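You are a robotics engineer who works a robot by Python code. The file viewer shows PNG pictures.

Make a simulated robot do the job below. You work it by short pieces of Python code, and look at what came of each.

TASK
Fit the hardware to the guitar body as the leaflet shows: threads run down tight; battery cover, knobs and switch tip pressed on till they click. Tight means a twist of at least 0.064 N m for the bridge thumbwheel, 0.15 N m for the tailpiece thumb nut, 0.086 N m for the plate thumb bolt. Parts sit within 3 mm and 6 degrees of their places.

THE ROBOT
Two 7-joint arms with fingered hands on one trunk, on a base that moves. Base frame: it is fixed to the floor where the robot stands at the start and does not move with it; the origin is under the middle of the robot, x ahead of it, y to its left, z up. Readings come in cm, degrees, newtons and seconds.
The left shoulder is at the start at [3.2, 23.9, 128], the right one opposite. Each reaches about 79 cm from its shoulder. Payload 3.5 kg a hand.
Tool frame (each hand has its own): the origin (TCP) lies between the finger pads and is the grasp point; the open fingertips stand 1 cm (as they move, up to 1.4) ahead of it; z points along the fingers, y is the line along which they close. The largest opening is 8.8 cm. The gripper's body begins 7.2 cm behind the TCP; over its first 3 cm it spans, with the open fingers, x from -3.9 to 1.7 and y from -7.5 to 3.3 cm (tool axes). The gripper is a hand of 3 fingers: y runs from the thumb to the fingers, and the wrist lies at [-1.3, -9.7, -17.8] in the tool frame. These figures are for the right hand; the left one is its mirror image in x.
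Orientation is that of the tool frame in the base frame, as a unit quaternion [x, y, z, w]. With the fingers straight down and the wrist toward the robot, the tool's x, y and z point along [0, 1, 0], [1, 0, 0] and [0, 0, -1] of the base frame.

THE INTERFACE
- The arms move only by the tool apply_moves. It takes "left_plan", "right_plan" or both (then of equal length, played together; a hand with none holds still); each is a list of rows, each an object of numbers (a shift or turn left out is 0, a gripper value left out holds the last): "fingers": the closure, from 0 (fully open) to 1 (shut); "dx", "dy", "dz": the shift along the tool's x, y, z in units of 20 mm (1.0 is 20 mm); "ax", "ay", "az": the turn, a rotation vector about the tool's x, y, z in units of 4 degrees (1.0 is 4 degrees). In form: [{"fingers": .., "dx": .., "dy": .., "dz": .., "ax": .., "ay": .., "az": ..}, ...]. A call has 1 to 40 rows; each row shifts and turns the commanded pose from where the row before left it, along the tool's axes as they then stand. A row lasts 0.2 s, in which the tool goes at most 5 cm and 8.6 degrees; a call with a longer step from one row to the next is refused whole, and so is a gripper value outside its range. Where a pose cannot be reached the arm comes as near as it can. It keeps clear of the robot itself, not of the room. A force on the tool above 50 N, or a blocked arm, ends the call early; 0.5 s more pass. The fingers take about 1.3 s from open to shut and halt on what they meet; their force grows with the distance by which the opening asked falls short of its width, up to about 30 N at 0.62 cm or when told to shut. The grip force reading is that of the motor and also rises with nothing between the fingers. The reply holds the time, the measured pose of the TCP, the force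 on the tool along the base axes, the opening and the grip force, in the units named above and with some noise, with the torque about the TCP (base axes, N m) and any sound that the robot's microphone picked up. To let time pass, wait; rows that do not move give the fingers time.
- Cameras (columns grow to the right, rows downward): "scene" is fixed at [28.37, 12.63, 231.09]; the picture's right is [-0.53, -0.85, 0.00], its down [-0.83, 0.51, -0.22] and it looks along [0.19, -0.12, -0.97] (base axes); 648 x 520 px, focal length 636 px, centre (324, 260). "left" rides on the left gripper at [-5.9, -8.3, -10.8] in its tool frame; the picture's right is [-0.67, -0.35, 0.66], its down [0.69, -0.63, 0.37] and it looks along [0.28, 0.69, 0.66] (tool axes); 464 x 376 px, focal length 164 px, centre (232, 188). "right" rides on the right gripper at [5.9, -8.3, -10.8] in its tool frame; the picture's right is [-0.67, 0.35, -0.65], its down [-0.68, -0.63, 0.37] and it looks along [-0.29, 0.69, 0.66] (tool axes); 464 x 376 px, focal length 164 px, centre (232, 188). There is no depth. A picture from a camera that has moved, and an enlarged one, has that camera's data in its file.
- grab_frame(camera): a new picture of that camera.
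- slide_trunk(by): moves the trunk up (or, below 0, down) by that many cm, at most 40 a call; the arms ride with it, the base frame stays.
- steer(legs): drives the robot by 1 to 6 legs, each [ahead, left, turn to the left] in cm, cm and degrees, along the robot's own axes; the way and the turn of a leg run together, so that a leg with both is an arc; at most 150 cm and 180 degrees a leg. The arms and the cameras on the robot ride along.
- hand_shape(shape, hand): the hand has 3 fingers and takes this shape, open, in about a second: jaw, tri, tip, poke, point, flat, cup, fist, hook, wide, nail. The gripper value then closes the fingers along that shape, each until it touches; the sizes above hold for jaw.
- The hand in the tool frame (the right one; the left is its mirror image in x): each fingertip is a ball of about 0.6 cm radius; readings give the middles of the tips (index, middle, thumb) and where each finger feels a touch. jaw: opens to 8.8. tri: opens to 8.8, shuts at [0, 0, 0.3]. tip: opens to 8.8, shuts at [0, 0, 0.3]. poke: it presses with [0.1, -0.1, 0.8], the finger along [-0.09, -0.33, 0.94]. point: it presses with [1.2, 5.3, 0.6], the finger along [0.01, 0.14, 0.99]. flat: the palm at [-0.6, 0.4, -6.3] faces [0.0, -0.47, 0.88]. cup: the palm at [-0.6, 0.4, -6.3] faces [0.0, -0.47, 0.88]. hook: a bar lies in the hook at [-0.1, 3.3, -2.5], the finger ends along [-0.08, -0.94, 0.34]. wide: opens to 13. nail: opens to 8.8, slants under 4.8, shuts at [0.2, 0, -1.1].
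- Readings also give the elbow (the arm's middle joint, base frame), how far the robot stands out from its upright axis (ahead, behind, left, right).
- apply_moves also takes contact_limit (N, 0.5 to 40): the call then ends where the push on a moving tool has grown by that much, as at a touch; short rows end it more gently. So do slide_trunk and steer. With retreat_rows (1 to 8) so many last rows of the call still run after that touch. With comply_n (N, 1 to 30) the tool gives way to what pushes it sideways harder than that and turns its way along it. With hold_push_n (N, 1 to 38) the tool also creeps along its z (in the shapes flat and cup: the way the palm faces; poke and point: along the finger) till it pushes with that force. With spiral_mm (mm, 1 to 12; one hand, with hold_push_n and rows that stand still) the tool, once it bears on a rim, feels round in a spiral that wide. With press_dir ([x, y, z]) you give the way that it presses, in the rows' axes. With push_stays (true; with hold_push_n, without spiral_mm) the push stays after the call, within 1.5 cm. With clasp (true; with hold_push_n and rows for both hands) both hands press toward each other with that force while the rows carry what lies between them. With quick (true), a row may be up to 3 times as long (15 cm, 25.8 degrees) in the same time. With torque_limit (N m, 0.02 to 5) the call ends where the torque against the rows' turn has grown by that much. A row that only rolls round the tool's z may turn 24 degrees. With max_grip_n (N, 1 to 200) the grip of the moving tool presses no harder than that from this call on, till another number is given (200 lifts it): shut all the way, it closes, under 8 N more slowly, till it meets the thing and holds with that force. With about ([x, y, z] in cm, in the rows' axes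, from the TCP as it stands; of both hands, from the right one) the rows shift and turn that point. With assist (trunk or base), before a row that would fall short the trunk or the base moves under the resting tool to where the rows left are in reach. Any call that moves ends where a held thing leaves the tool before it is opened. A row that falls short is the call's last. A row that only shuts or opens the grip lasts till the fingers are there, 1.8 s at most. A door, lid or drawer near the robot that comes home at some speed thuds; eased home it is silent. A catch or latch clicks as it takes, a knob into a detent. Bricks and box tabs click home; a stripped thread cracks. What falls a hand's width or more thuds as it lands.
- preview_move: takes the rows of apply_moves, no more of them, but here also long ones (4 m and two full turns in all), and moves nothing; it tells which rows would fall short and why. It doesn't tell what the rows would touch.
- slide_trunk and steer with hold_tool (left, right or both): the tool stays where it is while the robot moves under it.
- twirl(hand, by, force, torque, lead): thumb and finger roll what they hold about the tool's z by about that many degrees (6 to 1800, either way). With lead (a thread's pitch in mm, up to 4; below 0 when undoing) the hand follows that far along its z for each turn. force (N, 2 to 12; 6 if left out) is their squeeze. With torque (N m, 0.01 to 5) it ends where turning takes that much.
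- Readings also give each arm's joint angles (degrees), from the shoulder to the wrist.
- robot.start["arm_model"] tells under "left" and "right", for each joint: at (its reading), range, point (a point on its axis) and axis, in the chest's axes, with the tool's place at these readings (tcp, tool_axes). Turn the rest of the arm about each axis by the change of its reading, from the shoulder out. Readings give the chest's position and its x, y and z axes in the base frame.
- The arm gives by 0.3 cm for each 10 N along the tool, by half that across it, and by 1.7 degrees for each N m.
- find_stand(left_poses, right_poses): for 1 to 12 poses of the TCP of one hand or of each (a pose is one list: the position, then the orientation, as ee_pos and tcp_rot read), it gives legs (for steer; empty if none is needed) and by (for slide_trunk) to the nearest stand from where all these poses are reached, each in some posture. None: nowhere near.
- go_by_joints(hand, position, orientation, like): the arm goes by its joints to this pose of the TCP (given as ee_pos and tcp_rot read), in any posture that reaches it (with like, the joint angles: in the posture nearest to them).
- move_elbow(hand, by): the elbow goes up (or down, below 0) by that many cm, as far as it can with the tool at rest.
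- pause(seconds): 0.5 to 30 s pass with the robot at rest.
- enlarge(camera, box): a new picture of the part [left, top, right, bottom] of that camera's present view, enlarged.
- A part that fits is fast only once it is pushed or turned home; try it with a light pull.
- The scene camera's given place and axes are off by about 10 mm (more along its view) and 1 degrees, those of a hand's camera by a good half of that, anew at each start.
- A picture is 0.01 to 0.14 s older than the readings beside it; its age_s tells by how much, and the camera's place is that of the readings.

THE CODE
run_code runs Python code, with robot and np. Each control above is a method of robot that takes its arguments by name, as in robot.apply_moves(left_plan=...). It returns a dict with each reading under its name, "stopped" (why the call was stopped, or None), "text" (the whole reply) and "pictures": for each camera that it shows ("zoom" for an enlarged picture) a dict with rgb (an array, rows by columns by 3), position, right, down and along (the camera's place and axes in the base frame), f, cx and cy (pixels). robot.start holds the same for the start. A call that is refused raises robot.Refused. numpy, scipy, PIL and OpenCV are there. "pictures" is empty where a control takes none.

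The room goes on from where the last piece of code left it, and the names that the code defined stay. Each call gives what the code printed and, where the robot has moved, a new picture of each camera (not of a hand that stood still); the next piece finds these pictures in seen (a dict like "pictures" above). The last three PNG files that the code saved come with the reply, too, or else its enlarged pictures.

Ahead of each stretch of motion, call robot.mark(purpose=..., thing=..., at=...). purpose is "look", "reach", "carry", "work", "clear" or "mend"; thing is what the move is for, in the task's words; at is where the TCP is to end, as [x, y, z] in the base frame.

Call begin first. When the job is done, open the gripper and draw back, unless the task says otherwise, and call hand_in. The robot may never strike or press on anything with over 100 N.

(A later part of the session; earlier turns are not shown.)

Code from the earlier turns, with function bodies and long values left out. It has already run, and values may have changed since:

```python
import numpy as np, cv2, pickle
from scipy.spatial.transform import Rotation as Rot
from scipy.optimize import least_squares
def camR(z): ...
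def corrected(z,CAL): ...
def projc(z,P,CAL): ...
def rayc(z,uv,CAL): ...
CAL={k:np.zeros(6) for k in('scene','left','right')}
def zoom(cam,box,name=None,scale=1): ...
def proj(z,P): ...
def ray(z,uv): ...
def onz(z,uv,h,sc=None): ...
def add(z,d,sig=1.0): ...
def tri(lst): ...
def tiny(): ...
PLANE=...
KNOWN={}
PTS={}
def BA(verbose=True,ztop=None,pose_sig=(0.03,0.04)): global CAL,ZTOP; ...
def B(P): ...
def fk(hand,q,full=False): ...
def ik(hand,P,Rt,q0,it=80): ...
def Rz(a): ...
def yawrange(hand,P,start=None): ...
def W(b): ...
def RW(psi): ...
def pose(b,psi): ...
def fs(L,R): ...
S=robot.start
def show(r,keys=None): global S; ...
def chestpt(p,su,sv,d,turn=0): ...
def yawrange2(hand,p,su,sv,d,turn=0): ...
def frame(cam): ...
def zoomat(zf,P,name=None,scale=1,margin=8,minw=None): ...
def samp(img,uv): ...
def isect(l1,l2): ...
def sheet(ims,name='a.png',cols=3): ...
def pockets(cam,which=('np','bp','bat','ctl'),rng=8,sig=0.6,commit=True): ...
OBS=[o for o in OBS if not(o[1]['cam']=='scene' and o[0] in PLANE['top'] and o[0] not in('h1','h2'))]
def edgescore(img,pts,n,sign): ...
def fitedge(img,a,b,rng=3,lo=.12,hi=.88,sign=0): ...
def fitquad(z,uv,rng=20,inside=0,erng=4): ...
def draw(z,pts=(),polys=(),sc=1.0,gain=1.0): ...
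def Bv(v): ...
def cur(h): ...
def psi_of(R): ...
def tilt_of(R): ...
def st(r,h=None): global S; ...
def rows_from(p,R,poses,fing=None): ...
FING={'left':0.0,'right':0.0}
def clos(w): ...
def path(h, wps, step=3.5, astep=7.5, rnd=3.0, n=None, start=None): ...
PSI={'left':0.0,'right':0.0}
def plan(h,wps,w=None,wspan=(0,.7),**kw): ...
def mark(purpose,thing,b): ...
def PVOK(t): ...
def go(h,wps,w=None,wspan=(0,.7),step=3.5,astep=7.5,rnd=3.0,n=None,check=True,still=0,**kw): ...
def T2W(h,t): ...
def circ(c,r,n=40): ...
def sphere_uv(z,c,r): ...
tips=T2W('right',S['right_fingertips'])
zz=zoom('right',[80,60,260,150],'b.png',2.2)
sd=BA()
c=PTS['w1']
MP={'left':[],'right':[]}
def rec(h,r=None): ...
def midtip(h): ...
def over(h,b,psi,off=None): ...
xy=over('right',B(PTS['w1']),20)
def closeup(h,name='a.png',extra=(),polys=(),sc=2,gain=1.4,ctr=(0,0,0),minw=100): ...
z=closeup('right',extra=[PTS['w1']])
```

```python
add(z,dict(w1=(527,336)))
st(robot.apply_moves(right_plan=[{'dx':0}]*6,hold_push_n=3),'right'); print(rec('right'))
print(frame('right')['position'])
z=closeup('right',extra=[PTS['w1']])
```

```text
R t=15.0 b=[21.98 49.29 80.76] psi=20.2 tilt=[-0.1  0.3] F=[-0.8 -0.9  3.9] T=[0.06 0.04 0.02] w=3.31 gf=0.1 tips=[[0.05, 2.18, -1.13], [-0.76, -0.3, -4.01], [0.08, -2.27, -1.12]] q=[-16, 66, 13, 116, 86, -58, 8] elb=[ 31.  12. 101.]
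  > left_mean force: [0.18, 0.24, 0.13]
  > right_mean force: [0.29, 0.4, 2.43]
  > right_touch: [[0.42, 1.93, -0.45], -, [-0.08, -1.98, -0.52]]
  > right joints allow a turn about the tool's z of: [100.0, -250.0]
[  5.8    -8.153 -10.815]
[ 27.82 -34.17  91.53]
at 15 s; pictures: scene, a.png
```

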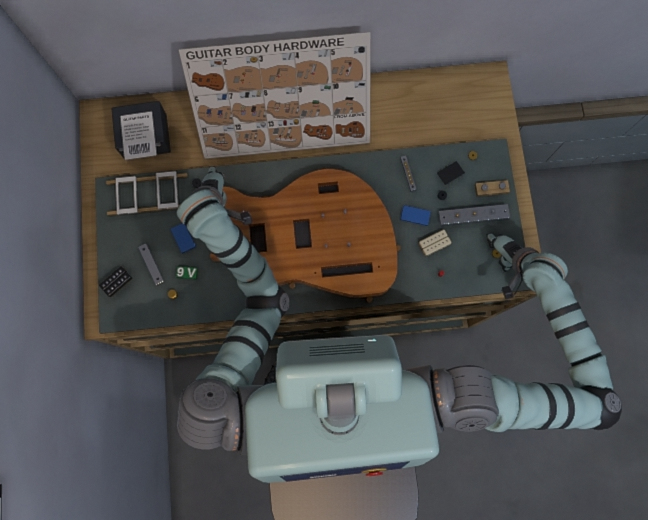

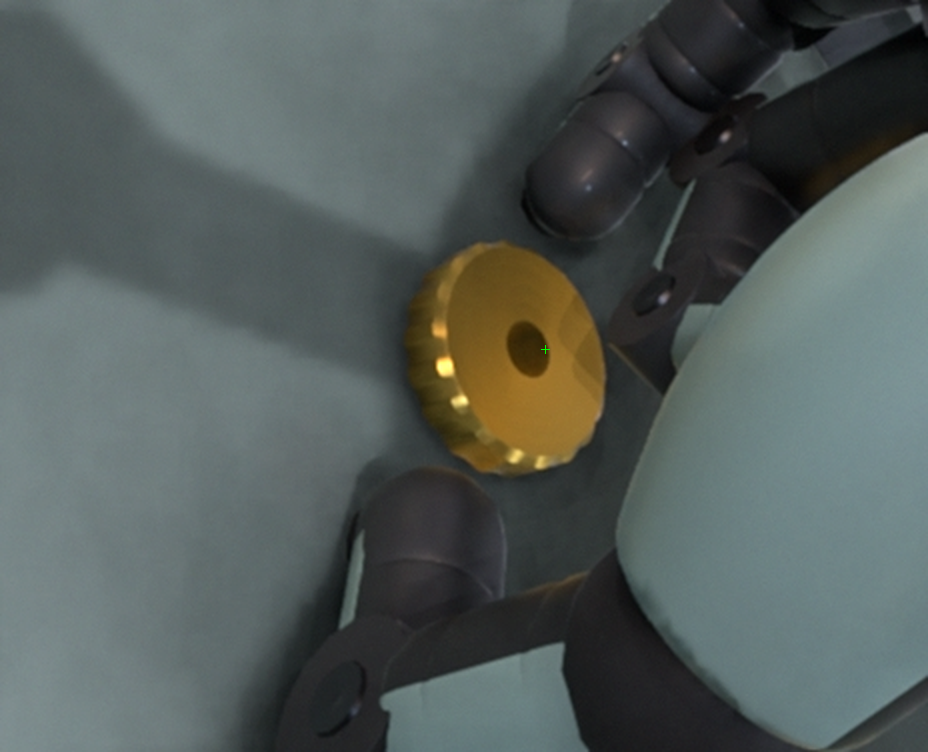

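```python
add(z,dict(w1=(529,349)))
MR={'right':Rot.from_matrix([m[1] for m in MP['right']]).mean().as_matrix()}
MR['left']=np.diag([-1,1,1])@MR['right']@np.diag([-1,1,1])
print(MR['right'].T, MP['left'][1][1].T)
MT={'right':np.array([5.9,-8.3,-10.8]),'left':np.array([-5.9,-8.3,-10.8])}
_cc={}
def cur(h):
    key=(h,S['time_s'],tuple(S[h+'_ee_pos']))
    if key not in _cc:
        z=zoom(h,[200,150,300,231]); R=camR(z)@MR[h].T; _cc[key]=(np.array(z['position'])-R@MT[h],R)
    return _cc[key]
print(B(cur('right')[0]),tilt_of(cur('right')[1]),psi_of(cur('right')[1]))
mark('carry','bridge thumbwheel',(22,49.3,84))
st(robot.apply_moves(right_plan=[{'fingers':1.0},{'dx':0},{'dx':0}],hold_push_n=3,max_grip_n=5),'right'); FING['right']=1.0
z1=closeup('right','a.png')
st(robot.apply_moves(right_plan=[{'dz':-.4}]*4),'right')
z=closeup('right','b.png')
```

```text
[[-0.671  0.349 -0.654]
 [-0.684 -0.631  0.366]
 [-0.285  0.693  0.662]] [[-0.67  -0.35   0.654]
 [ 0.685 -0.631  0.364]
 [ 0.285  0.693  0.663]]
[22.066 49.452 80.78 ] [0.039 0.28 ] 20.080551086413465
R t=16.1 b=[22.06 49.42 81.  ] psi=20.0 tilt=[-0.   0.3] F=[-0.5  1.4  2. ] T=[0.01 0.02 0.01] w=1.89 gf=4.8 tips=[[0.24, 1.31, -1.01], [-0.76, -0.3, -4.01], [0.21, -1.81, -1.07]] q=[-16, 66, 13, 116, 86, -58, 8] elb=[ 31.  12. 101.]
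  > left_mean force: [0.25, 0.07, 0.03]
  > right_mean force: [1.62, -0.34, 3.37]
  > right_touch: [[0.3, 1.11, -0.63], -, [0.0, -1.22, -1.01]]
  > right joints allow a turn about the tool's z of: [100.0, -250.0]
R t=17.4 b=[22.01 49.3  84.15] psi=20.1 tilt=[0.  0.2] F=[-0.2 -1.3  0.2] T=[0.03 0.05 0.01] w=1.75 gf=5.3 tips=[[0.24, 1.31, -1.01], [-0.72, -0.17, -4.8], [0.17, -1.61, -1.09]] q=[-19, 70, 18, 118, 90, -60, 11] elb=[ 32.  12. 104.]
  > right_touch: [[0.01, 1.0, -0.76], -, [-0.04, -1.19, -0.7]]
  > right joints allow a turn about the tool's z of: [90.0, -250.0]
at 17 s; pictures: scene, right, a.png, b.png
```

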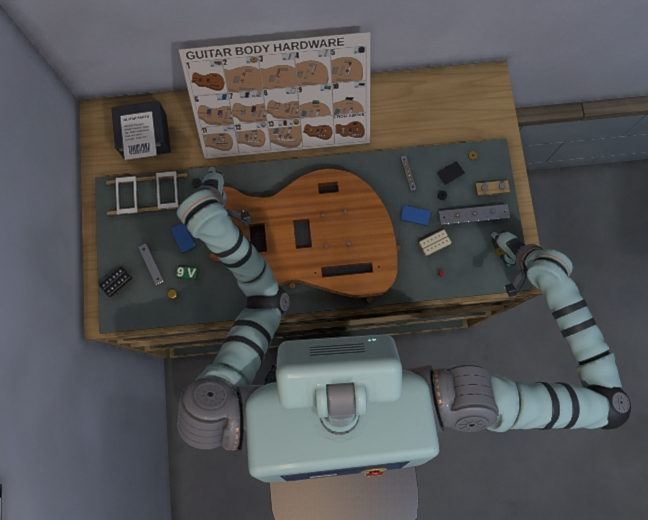

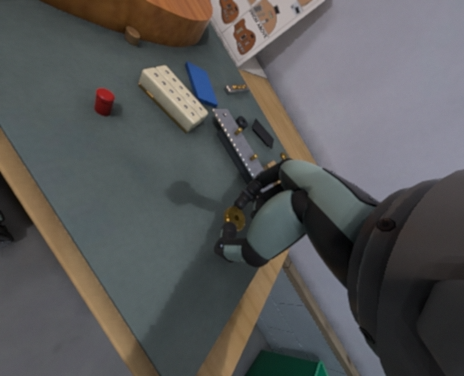

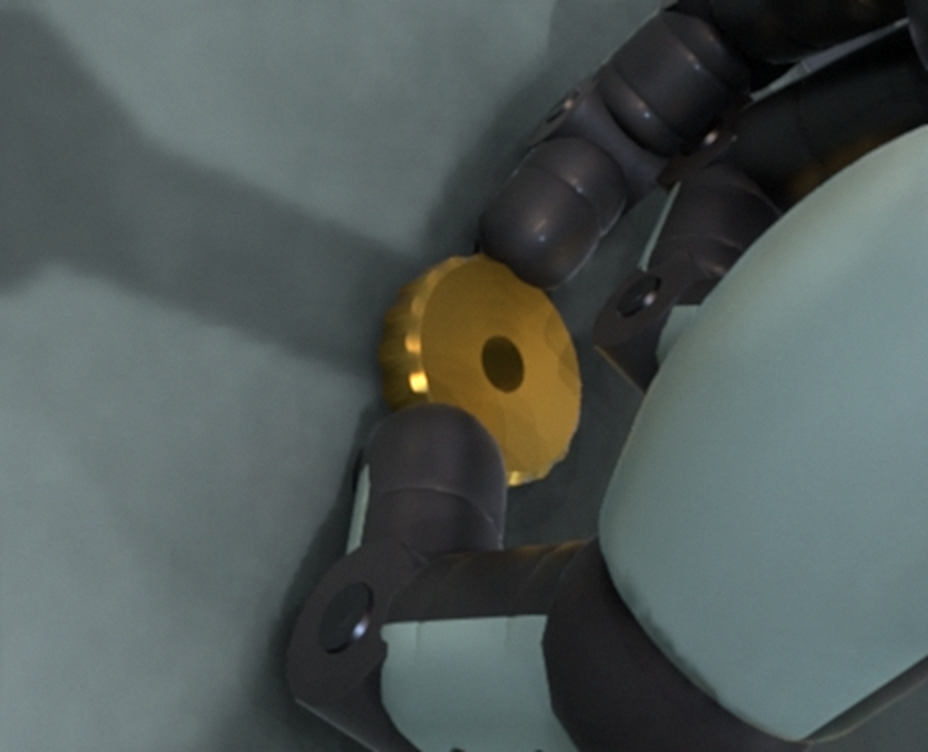

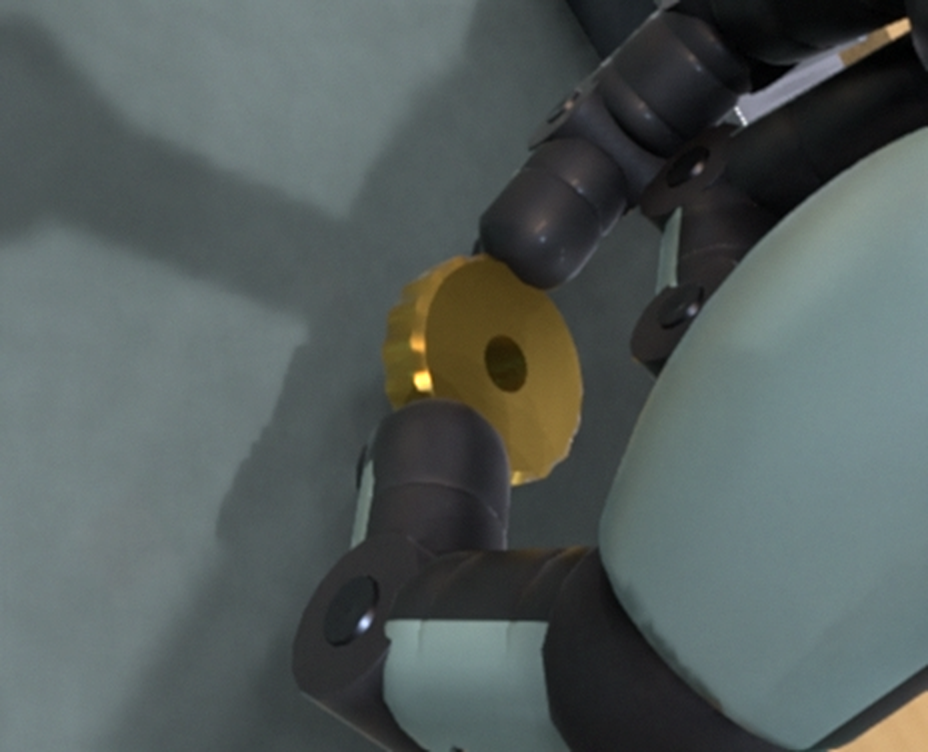

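```python
zheld=z
KNOWN['w1']=(np.array([0,0,81.75]),np.array([1e3,1e3,0.06]))
sd=BA(pose_sig=(0.015,0.02))
def intool(h,z,uv,zt,pose=None):
    p,R=pose or cur(h); o,d=ray(z,np.array(uv)/z['scale']); o=R.T@(o-p); d=R.T@d; return o+d*(zt-o[2])/d[2]
hw=intool('right',zheld,(505,363),-0.77); print('wheel top centre in tool',hw, 'w1',B(PTS['w1']),'bF',B(PTS['bF']))
xy=over('right',B(PTS['bF']),20,hw)
mark('carry','bridge thumbwheel',(*xy,89.5))
go('right',[(18,50.5,92),(xy[0]+3,xy[1]-1,92),(*xy,89.5)][0:0]+[(18,50.5,92,20),(xy[0]+2,xy[1]-.6,92,20),(*xy,89.3,20)])
z=closeup('right','a.png',extra=[PTS['bF'],PTS['bF']-[0,0,2.05],T2W('right',hw)[0]],ctr=(0,0,1.5))
ims,RES=pockets('right',rng=25,commit=False); sheet(ims,'b.png',4)
```

```text
scene [-0.386  0.934 -0.894 -0.613  0.07  -0.835] +- [0.609 0.752 0.561 0.276 0.225 0.266]
left [-0.018  0.19  -0.197  0.472 -0.217  0.874] +- [0.23  0.224 0.228 0.237 0.312 0.247]
right [-0.091 -0.236 -1.12  -0.332 -0.181  0.519] +- [0.091 0.107 0.135 0.18  0.092 0.2  ]
ztop 85.47370571959415 0.15150985305736828 rms 0.6260384608611093 worst [('w1', 'right', np.float64(2.8)), ('batNR', 'right', np.float64(2.1)), ('w1', 'right', np.float64(1.5)), ('npFL', 'scene', np.float64(1.1)), ('batNL', 'right', np.float64(1.1))]
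wheel top centre in tool [-0.043 -0.156 -0.77 ] w1 [22.09  49.3   81.745] bF [-18.966  61.77   87.534]
R t=21.0 b=[-19.1   62.06  89.07] psi=20.1 tilt=[ 0.1 -0.4] F=[-0.2  0.4 -0.2] T=[-0.    0.01 -0.03] w=1.66 gf=5.2 tips=[[0.22, 1.25, -1.07], [-0.7, -0.28, -4.72], [0.17, -1.61, -1.09]] q=[65, 34, -51, 109, 69, -103, 87] elb=[ 12.  45. 100.]
  > right_touch: [[-0.01, 0.99, -0.76], -, [-0.11, -1.25, -0.72]]
  > right joints allow a turn about the tool's z of: [50.0, -150.0]
right np [4.2, 8.0, 9.2, 6.3] [[-12.8, -5.0], [-11.3, -2.5], [-16.2, -2.7], [-17.6, -3.8]]
right bp [3.9, 10.1, 10.3, 8.3] [[-12.1, -0.5], [-11.0, 1.4], [-15.6, 2.3], [-18.7, -1.6]]
right bat [3.6, None, 4.3, 3.0] [[-18.3, -25.5], None, None, [-21.8, -31.3]]
at 21 s; pictures: scene, right, a.png, b.png
```

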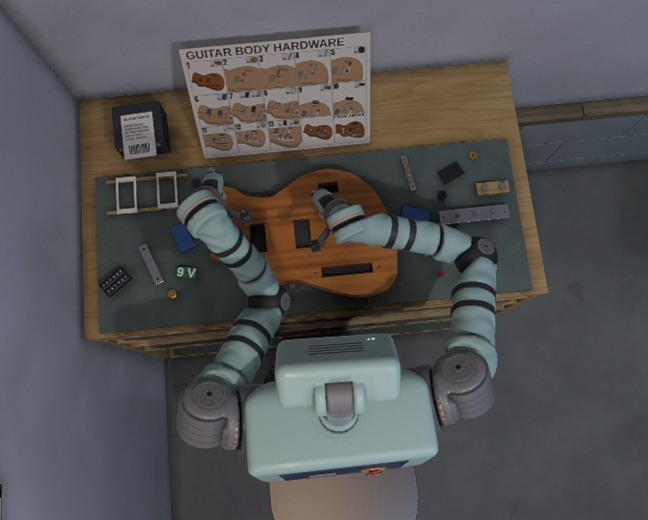

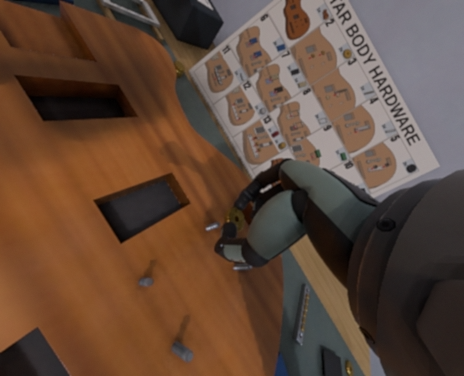

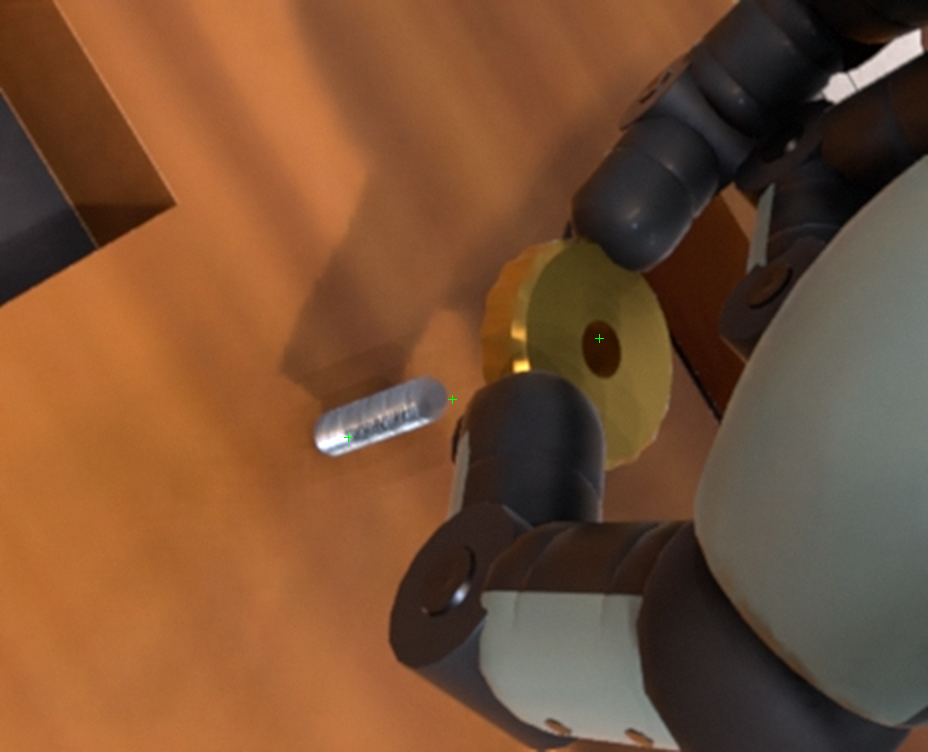

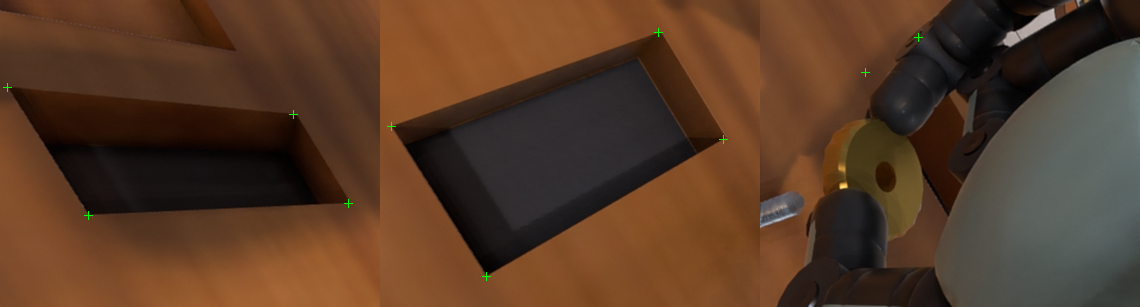

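```python
zh=z
for zz_,d in RES[:2]: add(zz_,d,1.0)
add(zh,dict(bF=(432,399),bFb=(330,437)),0.8)
PLANE['top']+=['bFb','bNb','tFb','tNb']
z2=zoom('right',[120,260,220,370],'b.png',2)
z3=zoom('right',[200,190,277,252],None,2); draw(z3,sc=2,gain=1.3).save('a.png')
```

```text
at 21 s; pictures: b.png, a.png
```

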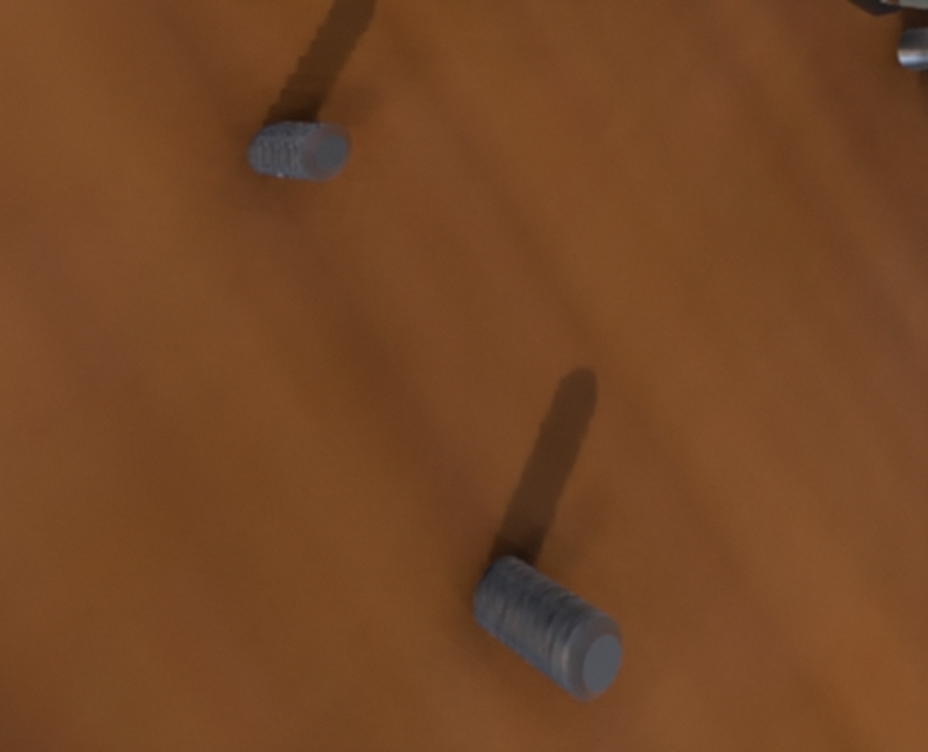

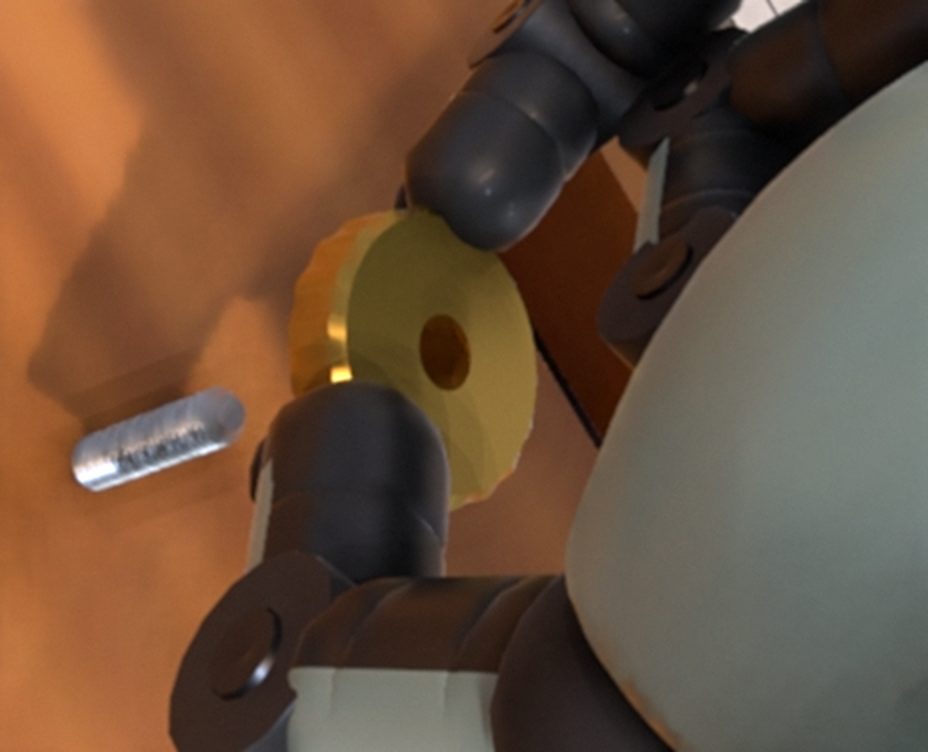

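```python
add(z2,dict(bN=(331,152),tN=(602,664),bNb=(270,150),tNb=(502,595)),0.8)
add(z3,dict(bF=(229,413),bFb=(93,465)),0.8)
VERT=[('bF','bFb'),('bN','bNb'),('tN','tNb'),('tF','tFb')]
import inspect
def BA(verbose=True,ztop=None,pose_sig=(0.015,0.02)):
    global CAL,ZTOP
    names=[n for n in sorted(set(o[0] for o in OBS)) if sum(o[0]==n for o in OBS)>1 or n in PLANE['top'] or n in KNOWN]
    obs=[o for o in OBS if o[0] in names]
    vk=lambda z:(z['cam'],tuple(np.round(z['position'],3)))
    views=sorted(set(vk(o[1]) for o in obs if o[1]['cam']!='scene'))
    P0=[]
    for n in names:
        l=[(o[1],o[2]) for o in obs if o[0]==n]
        P0.append(PTS[n] if n in PTS else (onz(l[0][0],l[0][1],ZTOP,1) if n in PLANE['top'] else (tri(l) if len(l)>1 else onz(l[0][0],l[0][1],KNOWN[n][0][2],1))))
    cams=['scene','left','right']; nv=len(views)
    x0=np.r_[np.concatenate([CAL[c] for c in cams]),ZTOP,np.zeros(6*nv),np.array(P0).ravel()]
    sg={'scene':np.array([1,1,1.5,.8,.8,.8]),'left':np.array([.5,.5,.8,.5,.5,.5]),'right':np.array([.5,.5,.8,.5,.5,.5])}
    idx={n:i for i,n in enumerate(names)}
    oi=np.array([idx[o[0]] for o in obs]); oc=np.array([cams.index(o[1]['cam']) for o in obs]); ov=np.array([views.index(vk(o[1])) if o[1]['cam']!='scene' else nv for o in obs])
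    oR=np.array([camR(o[1]) for o in obs]); op=np.array([o[1]['position'] for o in obs],float); of=np.array([o[1]['f'] for o in obs]); occ=np.array([[o[1]['cx'],o[1]['cy']] for o in obs]); ouv=np.array([o[2] for o in obs]); osg=np.array([o[3] for o in obs])
    pl=[idx[n] for n in PLANE['top'] if n in idx]
    def pix(x):
        C=x[:18].reshape(3,6); V_=np.r_[x[19:19+6*nv].reshape(-1,6),np.zeros((1,6))]; P=x[19+6*nv:].reshape(-1,3)
        c=C[oc]+V_[ov]; q=np.einsum('nji,nj->ni',oR,P[oi]-op)-c[:,:3]
        q=Rot.from_rotvec(np.radians(c[:,3:])).inv().apply(q)
        return occ+of[:,None]*q[:,:2]/q[:,2:]-ouv
    def res(x):
        P=x[19+6*nv:].reshape(-1,3)
        r=[(pix(x)/osg[:,None]).ravel(), x[:18]/np.concatenate([sg[c] for c in cams]), (P[pl,2]-x[18])/0.01, (x[19:19+6*nv].reshape(-1,6)/np.repeat(pose_sig,3)).ravel()]
        if ztop is not None: r.append([(x[18]-ztop[0])/ztop[1]])
        for n,(k,s) in KNOWN.items():
            if n in idx: r.append((P[idx[n]]-k)/s)
        for a,b in VERT:
            if a in idx and b in idx: r.append((P[idx[a]]-P[idx[b]])[:2]/0.01)
        return np.concatenate(r)
    s=least_squares(res,x0,loss='soft_l1',f_scale=2.0); x=s.x
    CAL={c:x[6*i:6*i+6].copy() for i,c in enumerate(cams)}; ZTOP=x[18]
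    for n in names: PTS[n]=x[19+6*nv:].reshape(-1,3)[idx[n]].copy()
    cov=np.linalg.pinv(s.jac.T@s.jac); sd=np.sqrt(np.diag(cov))
    e=np.linalg.norm(pix(x),axis=1)
    if verbose:
        for i,c in enumerate(cams): print(c,CAL[c],'+-',sd[6*i:6*i+6])
        print('ztop %.2f+-%.2f rms %.2f'%(ZTOP,sd[18],np.sqrt((e**2).mean())),'worst',[(obs[i][0],obs[i][1]['cam'],round(float(e[i]),1)) for i in np.argsort(-e)[:6]])
    return {n:sd[19+6*nv:].reshape(-1,3)[idx[n]] for n in names}
sd=BA()
for n in ['bF','bN','tF','tN','w1']: print(n,B(PTS[n]),sd[n])
def fitcirc(h,z,pts,ctr,r,z0,zs=0.05,rs=0.03,pose=None):
    p,R=pose or cur(h); o,_=ray(z,(0,0)); o=R.T@(o-p); D=np.array([R.T@ray(z,np.array(u)/z['scale'])[1] for u in list(pts)+([ctr] if ctr is not None else [])])
    def f(x):
        c=x[:3]; n=np.array([x[3],x[4],1]); n/=np.linalg.norm(n); Q=o+D*((c-o)@n/(D@n))[:,None]; m=len(pts)
        return np.r_[(np.linalg.norm(Q[:m]-c,axis=1)-x[5])/0.015,(Q[m:]-c).ravel()/0.01,(x[2]-z0)/zs,(x[5]-r)/rs]
    s=least_squares(f,[0,0,z0,0,0,r]); x=s.x
    print('centre',x[:3],'axis tilt(x,y) deg',np.degrees(x[3:5]),'r',x[5],'res',np.abs(s.fun).max()); return x
x=fitcirc('right',z3,[(349,345),(352,300),(365,255),(390,225),(536,370),(530,320),(515,280),(530,430),(510,468),(480,495)],(445,351),1.03,-0.77)
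p,R=cur('right'); print('post top in tool',R.T@(PTS['bF']-p))
```

```text
scene [-0.453  1.111 -1.045 -0.622  0.099 -1.168] +- [0.513 0.681 0.218 0.252 0.195 0.068]
left [-0.038  0.453 -0.238  0.228 -0.079  0.52 ] +- [0.152 0.141 0.17  0.138 0.288 0.156]
right [-0.056 -0.141 -1.131 -0.133 -0.2    0.321] +- [0.084 0.079 0.11  0.058 0.073 0.051]
ztop 85.43+-0.11 rms 0.76 worst [('w1', 'right', 2.8), ('batNR', 'right', 2.3), ('npFL', 'left', 1.7), ('bpNL', 'right', 1.6), ('w1', 'right', 1.5), ('tNb', 'right', 1.4)]
bF [-19.042  61.629  87.491] [0.081 0.08  0.107]
bN [-19.047  54.248  87.49 ] [0.081 0.081 0.113]
tF [-13.644  61.994  87.815] [0.084 0.085 0.113]
tN [-13.637  53.847  87.799] [0.081 0.08  0.105]
w1 [22.147 49.316 81.748] [0.087 0.086 0.059]
centre [-0.181 -0.249 -0.786] axis tilt(x,y) deg [8.329 1.931] r 1.0813931433186375 res 1.863870428263456
post top in tool [ 0.095 -0.411  1.579]
at 21 s; pictures: none, as the robot has not moved
```

```python
n_=np.array([x[3],x[4],1]); hb=x[:3]+0.4*n_
xy=over('right',B(PTS['bF']),20,hb); print(xy)
mark('carry','bridge thumbwheel',(*xy,87.1))
go('right',[(*xy,88.2,20),(*xy,87.45,20)],step=1.0,rnd=.3)
p,R=cur('right'); print('post top in tool',R.T@(PTS['bF']-p))
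def cu(h,name='a.png',extra=(),polys=(),gain=1.3,box=None,sc=2):
    z=zoom(h,box or ([195,190,272,252.4] if h=='right' else [192,190,269,252.4]),None,sc); draw(z,[proj(z,e)[0] for e in extra],[proj(z,p) for p in polys],sc=sc,gain=gain).save(name); return z
z3=cu('right',extra=[PTS['bF'],PTS['bFb']])
```

```text
[-19.238  61.808]
R t=22.2 b=[-19.24  61.94  87.51] psi=20.1 tilt=[-0.3  0.2] F=[0.1 0.5 0.4] T=[ 0.02 -0.    0.  ] w=1.66 gf=5.0 tips=[[0.22, 1.25, -1.07], [-0.7, -0.28, -4.72], [0.17, -1.61, -1.09]] q=[63, 33, -52, 109, 65, -101, 86] elb=[12. 44. 99.]
  > right_touch: [[-0.03, 0.99, -0.78], -, [-0.11, -1.16, -0.65]]
  > right joints allow a turn about the tool's z of: [50.0, -160.0]
post top in tool [-0.077 -0.357  0.012]
at 22 s; pictures: scene, right, a.png
```

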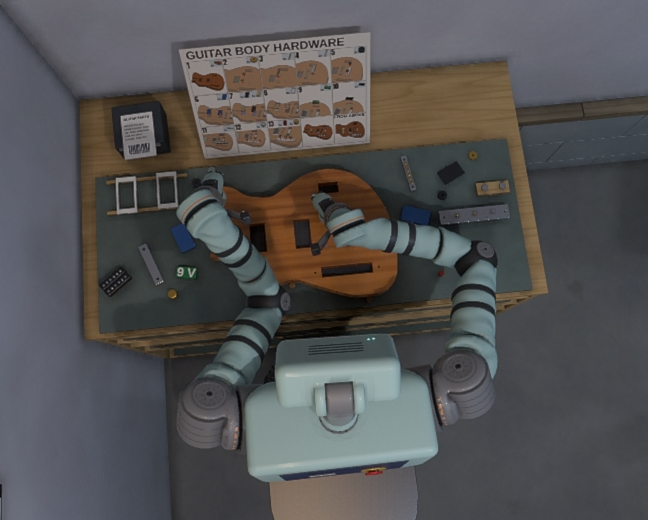

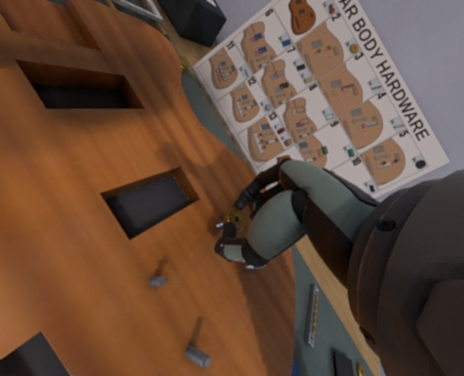

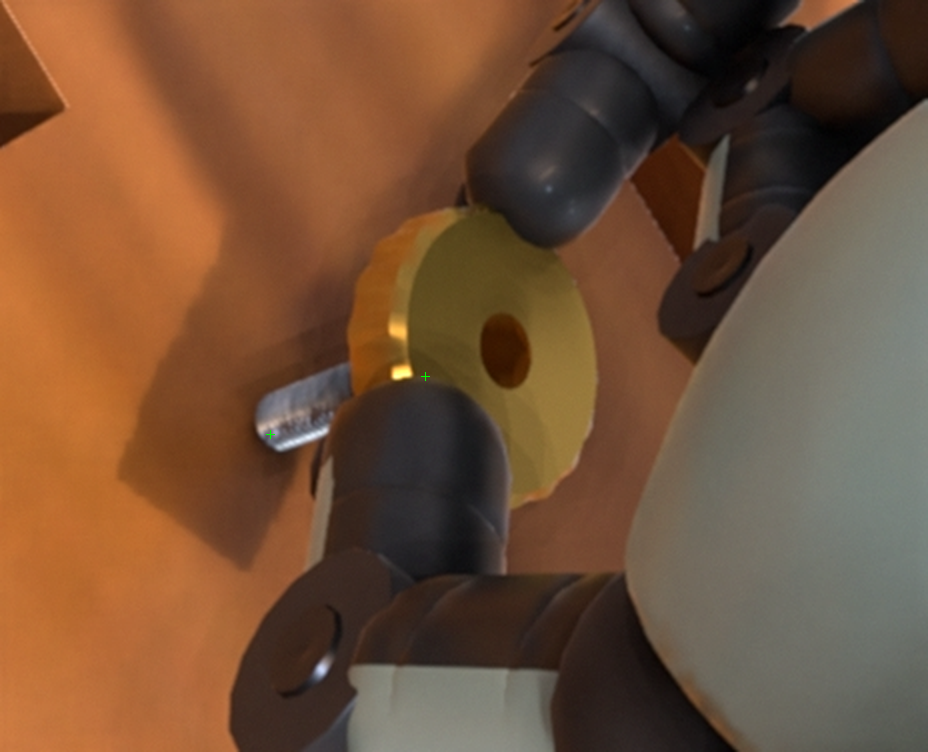

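```python
pb=intool('right',z3,(277,423),2.05); print('post in tool',pb,'hole',hb)
d=pb-hb
def rel(h,dx=0,dy=0,dz=0,n=1,still=0,ax=0,ay=0,az=0,w=None,**kw):
    rows=[dict(dx=float(dx)/2/n,dy=float(dy)/2/n,dz=float(dz)/2/n,ax=float(ax)/4/n,ay=float(ay)/4/n,az=float(az)/4/n) for _ in range(n)]+[{'dx':0.0} for _ in range(still)]
    if w is not None:
        rows[0]['fingers']=float(clos(w)); FING[h]=clos(w)
    PSI[h]-=az
    return st(robot.apply_moves(**{h+'_plan':rows},**kw),h)
rel('right',dx=np.clip(d[0],-.1,.1),dy=np.clip(d[1],-.1,.1),still=8,hold_push_n=3)
z3=cu('right',extra=[PTS['bFb']])
```

```text
post in tool [-0.077 -0.257  2.05 ] hole [-0.123 -0.235 -0.386]
R t=24.2 b=[-19.32  61.85  86.73] psi=20.0 tilt=[-0.4  0.1] F=[0.5 1.9 0.9] T=[ 0.01 -0.03 -0.02] w=1.66 gf=5.0 tips=[[0.17, 1.43, -1.04], [-0.7, -0.28, -4.72], [0.24, -1.63, -1.14]] q=[62, 33, -53, 109, 64, -100, 86] elb=[12. 44. 99.]
  > left_mean force: [0.08, -0.21, -0.25]
  > right_mean force: [1.01, -0.38, 0.04]
  > right_touch: [[-0.07, 1.03, -0.69], -, [-0.09, -1.12, -0.68]]
  > right joints allow a turn about the tool's z of: [50.0, -170.0]
at 24 s; pictures: scene, right, a.png
```

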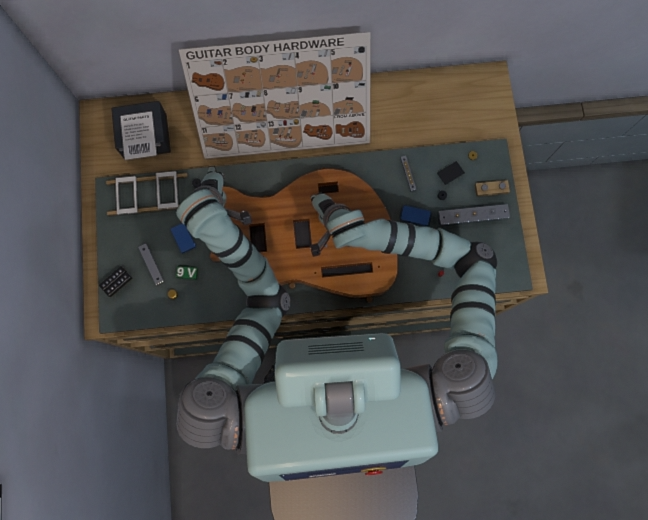

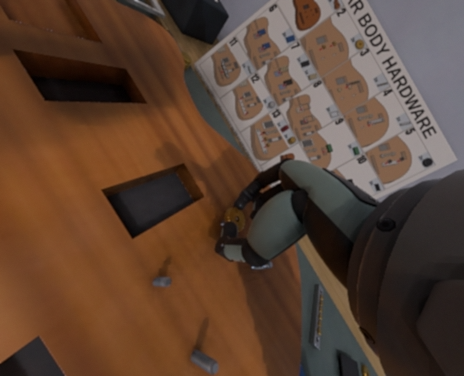

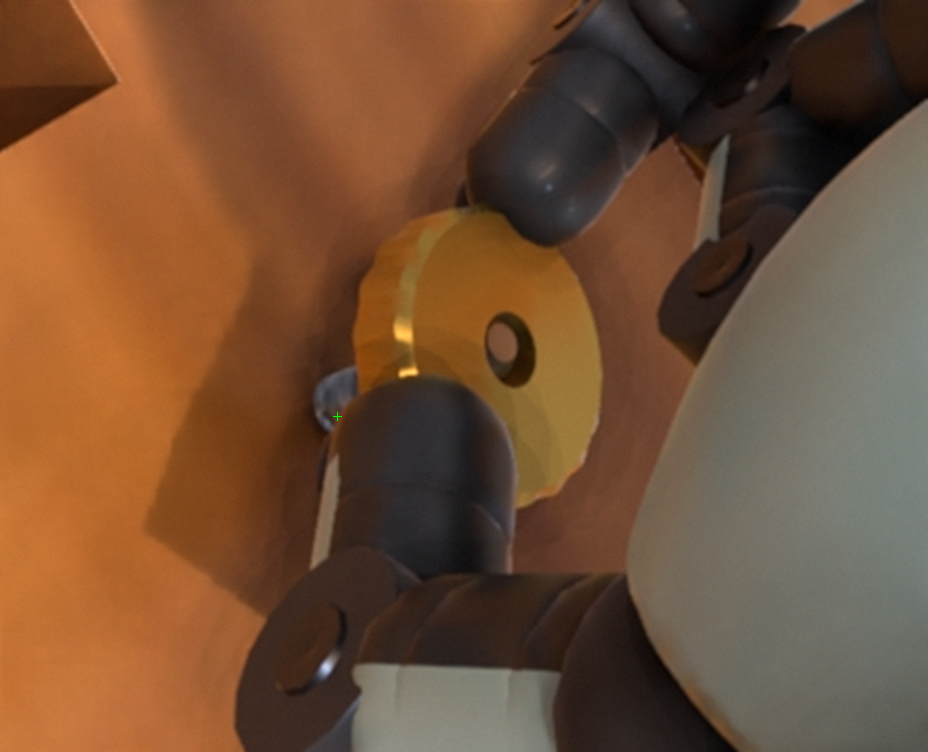

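```python
rel('right',still=12,hold_push_n=3)
z3=cu('right')
```

```text
R t=27.1 b=[-19.16  61.97  85.69] psi=20.0 tilt=[-0.2  0.3] F=[-0.4  2.9  2.3] T=[-0.01 -0.02 -0.01] w=1.64 gf=4.8 tips=[[0.17, 1.43, -1.04], [-0.7, -0.28, -4.72], [0.15, -1.49, -1.26]] q=[61, 33, -53, 108, 62, -98, 85] elb=[12. 44. 98.]
  > left_mean force: [0.0, 0.05, 0.01]
  > right_mean force: [0.93, 0.19, 0.21]
  > right_touch: [[-0.12, 1.1, -0.74], -, [-0.14, -1.11, -0.77]]
  > right joints allow a turn about the tool's z of: [50.0, -290.0]
at 27 s; pictures: scene, right, a.png
```

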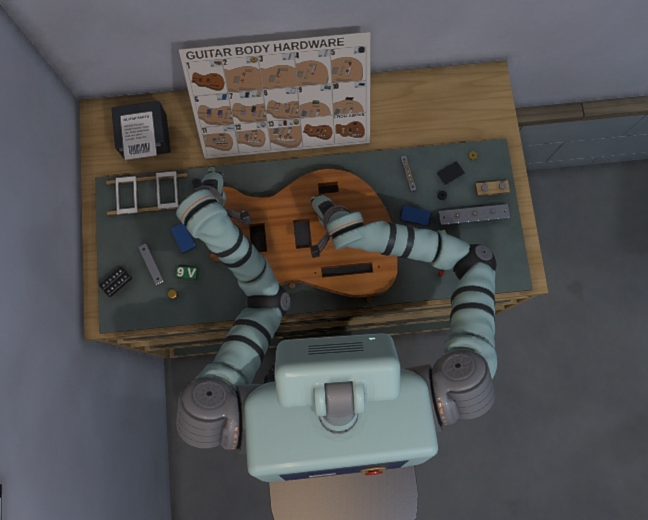

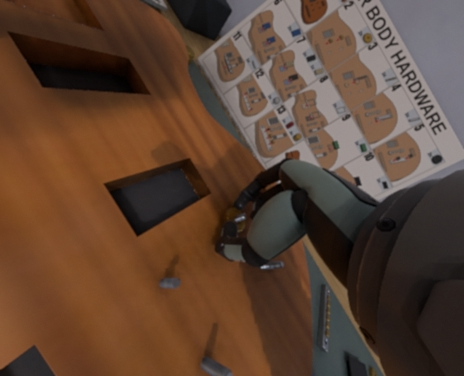

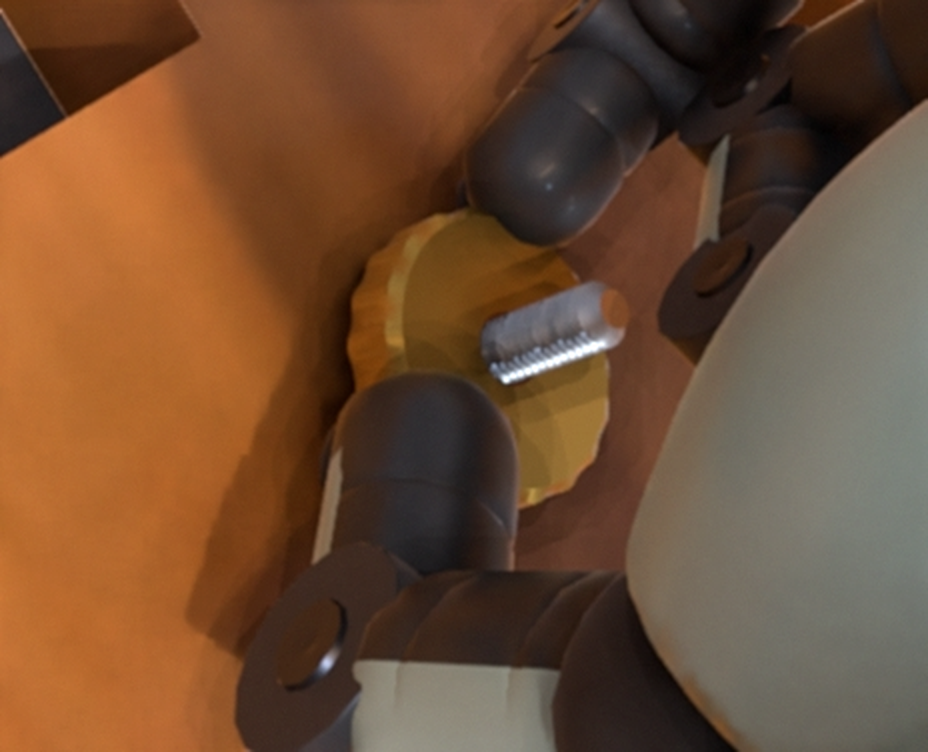

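```python
rel('right',still=5,hold_push_n=3)
z3=cu('right')
print(intool('right',z3,(614,308),cur('right')[0][2]-87.49), intool('right',z3,(509,350),-.78))
```

```text
R t=28.5 b=[-19.17  61.96  85.68] psi=20.0 tilt=[-0.2  0.3] F=[-2.   3.1  3.8] T=[-0.05 -0.03  0.02] w=1.63 gf=4.9 tips=[[0.17, 1.43, -1.04], [-0.71, -0.21, -4.8], [0.21, -1.52, -1.09]] q=[61, 33, -53, 108, 62, -98, 85] elb=[12. 44. 98.]
  > left_mean force: [-0.16, 0.2, -0.46]
  > right_mean force: [3.52, -0.27, 2.59]
  > right_touch: [[-0.1, 1.17, -0.66], -, [-0.15, -1.12, -0.73]]
  > right joints allow a turn about the tool's z of: [50.0, -290.0]
[-0.259 -0.112 -1.815] [-0.202 -0.234 -0.78 ]
at 29 s; pictures: scene, a.png
```

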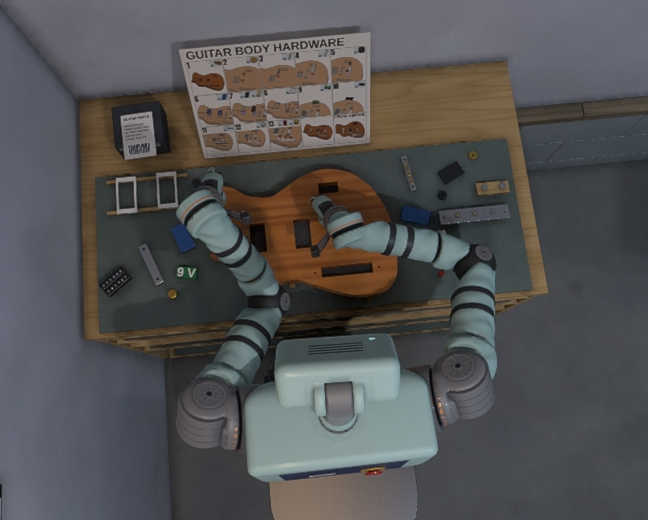

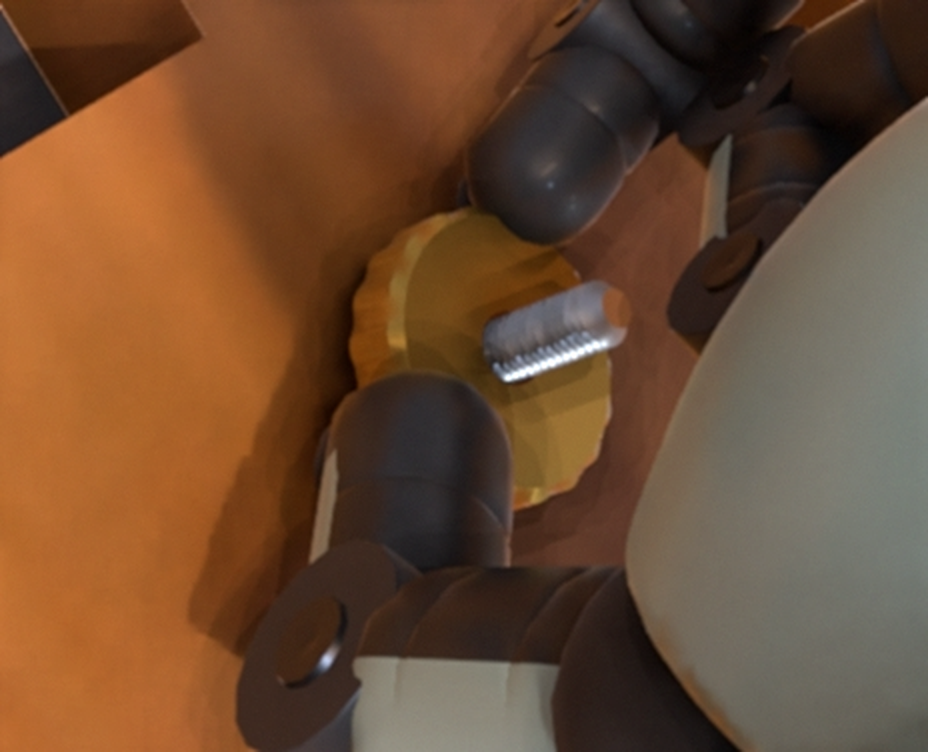

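```python
mark('work','bridge thumbwheel',(-19.05,61.7,85.2))
st(robot.apply_moves(right_plan=[{'fingers':clos(2.4)},{'dx':-0.16,'dy':-0.06}]),'right')
r=st(robot.twirl(hand='right',by=720,force=6,torque=0.085,lead=0.8),'right')
z3=cu('right')
```

```text
R t=30.7 b=[-18.82  61.74  85.42] psi=20.0 tilt=[-0.4  0.3] F=[-0.  -0.7 -0.7] T=[-0.02  0.   -0.02] w=2.29 gf=0.0 tips=[[0.22, 1.91, -0.98], [-0.69, -0.32, -4.08], [0.23, -1.96, -1.04]] q=[61, 33, -53, 108, 62, -98, 85] elb=[12. 43. 98.]
  > right joints allow a turn about the tool's z of: [50.0, -290.0]
R t=78.4 b=[-18.94  61.9   85.37] psi=20.0 tilt=[-0.3  0.2] F=[ 1.  -1.  -0.2] T=[ 0.01 -0.   -0.01] w=2.44 gf=0.0 tips=[[0.54, 1.94, -0.93], [-0.71, -0.35, -4.23], [-0.18, -1.75, -1.17]] q=[60, 33, -53, 108, 61, -97, 84] elb=[12. 43. 98.]
  > left_mean force: [-0.12, -0.01, 0.05]
  > right_mean force: [2.45, -0.23, 0.14]
  > fingers rolled: 720.0
  > strokes: 23
at 78 s; pictures: scene, right, a.png
```

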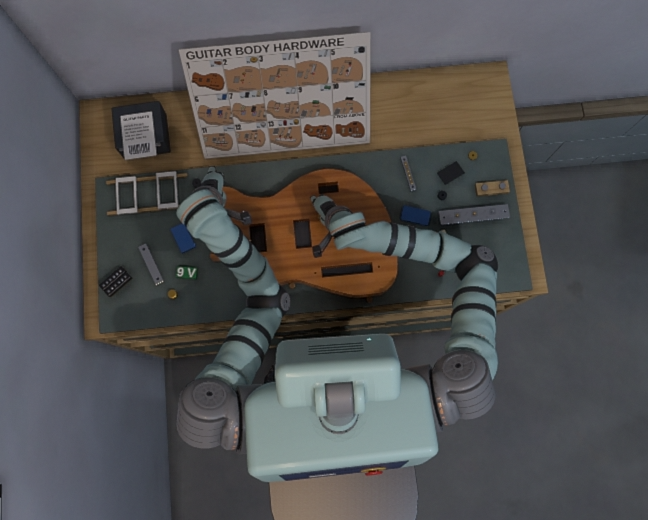

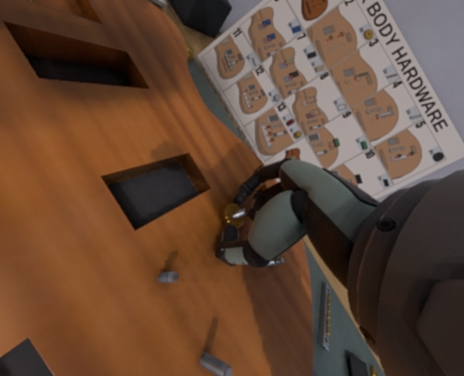

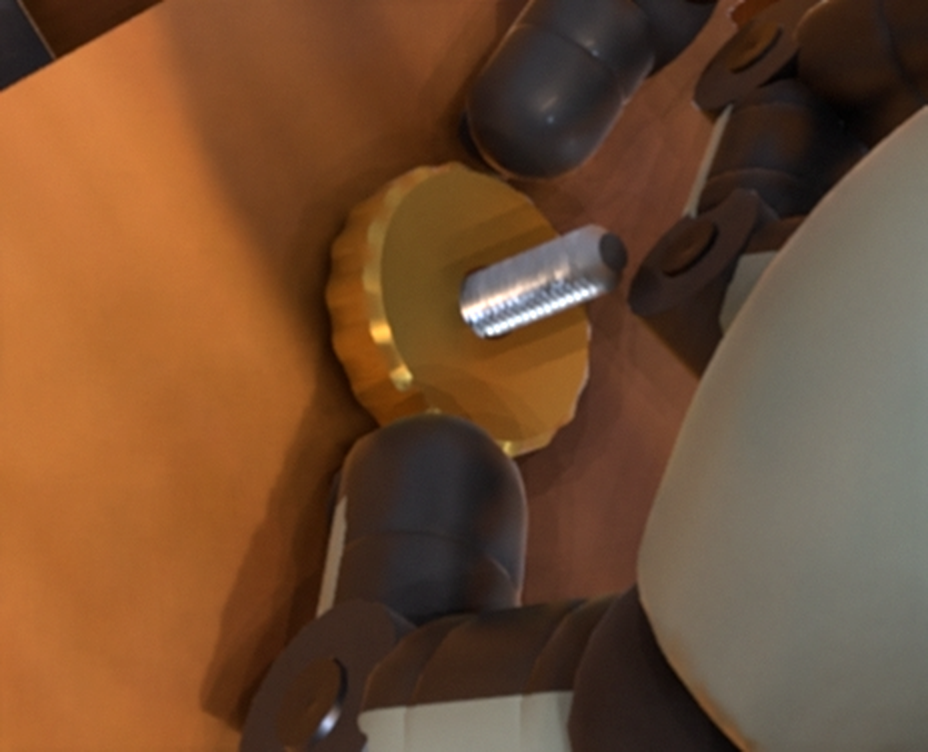

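```python
def protr(h,z,top,base,ztop_w):
    p,R=cur(h); t=intool(h,z,top,p[2]-ztop_w)
    zs_=np.linspace(t[2],t[2]+3,301); e=[np.linalg.norm(intool(h,z,base,q)[:2]-t[:2]) for q in zs_]; i=int(np.argmin(e))
    print('post top in tool',t,'protrusion %.2f'%(zs_[i]-t[2]),'part top z_tool %.2f'%zs_[i],'miss %.2f'%e[i]); return t
protr('right',z3,(612,253),(485,304),87.49)
r=st(robot.twirl(hand='right',by=1800,force=6,torque=0.085,lead=0.9),'right')
z3=cu('right')
```

```text
post top in tool [ 0.137 -0.022 -2.124] protrusion 1.39 part top z_tool -0.73 miss 0.01
R t=116.3 b=[-18.87  62.    85.31] psi=20.4 tilt=[-0.1  0. ] F=[ 0.  -0.1  1.3] T=[ 0.   -0.01  0.02] w=3.98 gf=0.1 tips=[[0.14, 2.56, -0.99], [-0.67, -0.31, -4.0], [-0.02, -2.66, -1.16]] q=[60, 33, -53, 108, 62, -98, 84] elb=[12. 43. 98.]
  > fingers rolled: 436.0
  > strokes: 13
  > stopped: the twist at the wrist rose to the torque asked for
  STOP the twist at the wrist rose to the torque asked for
at 116 s; pictures: scene, right, a.png
```

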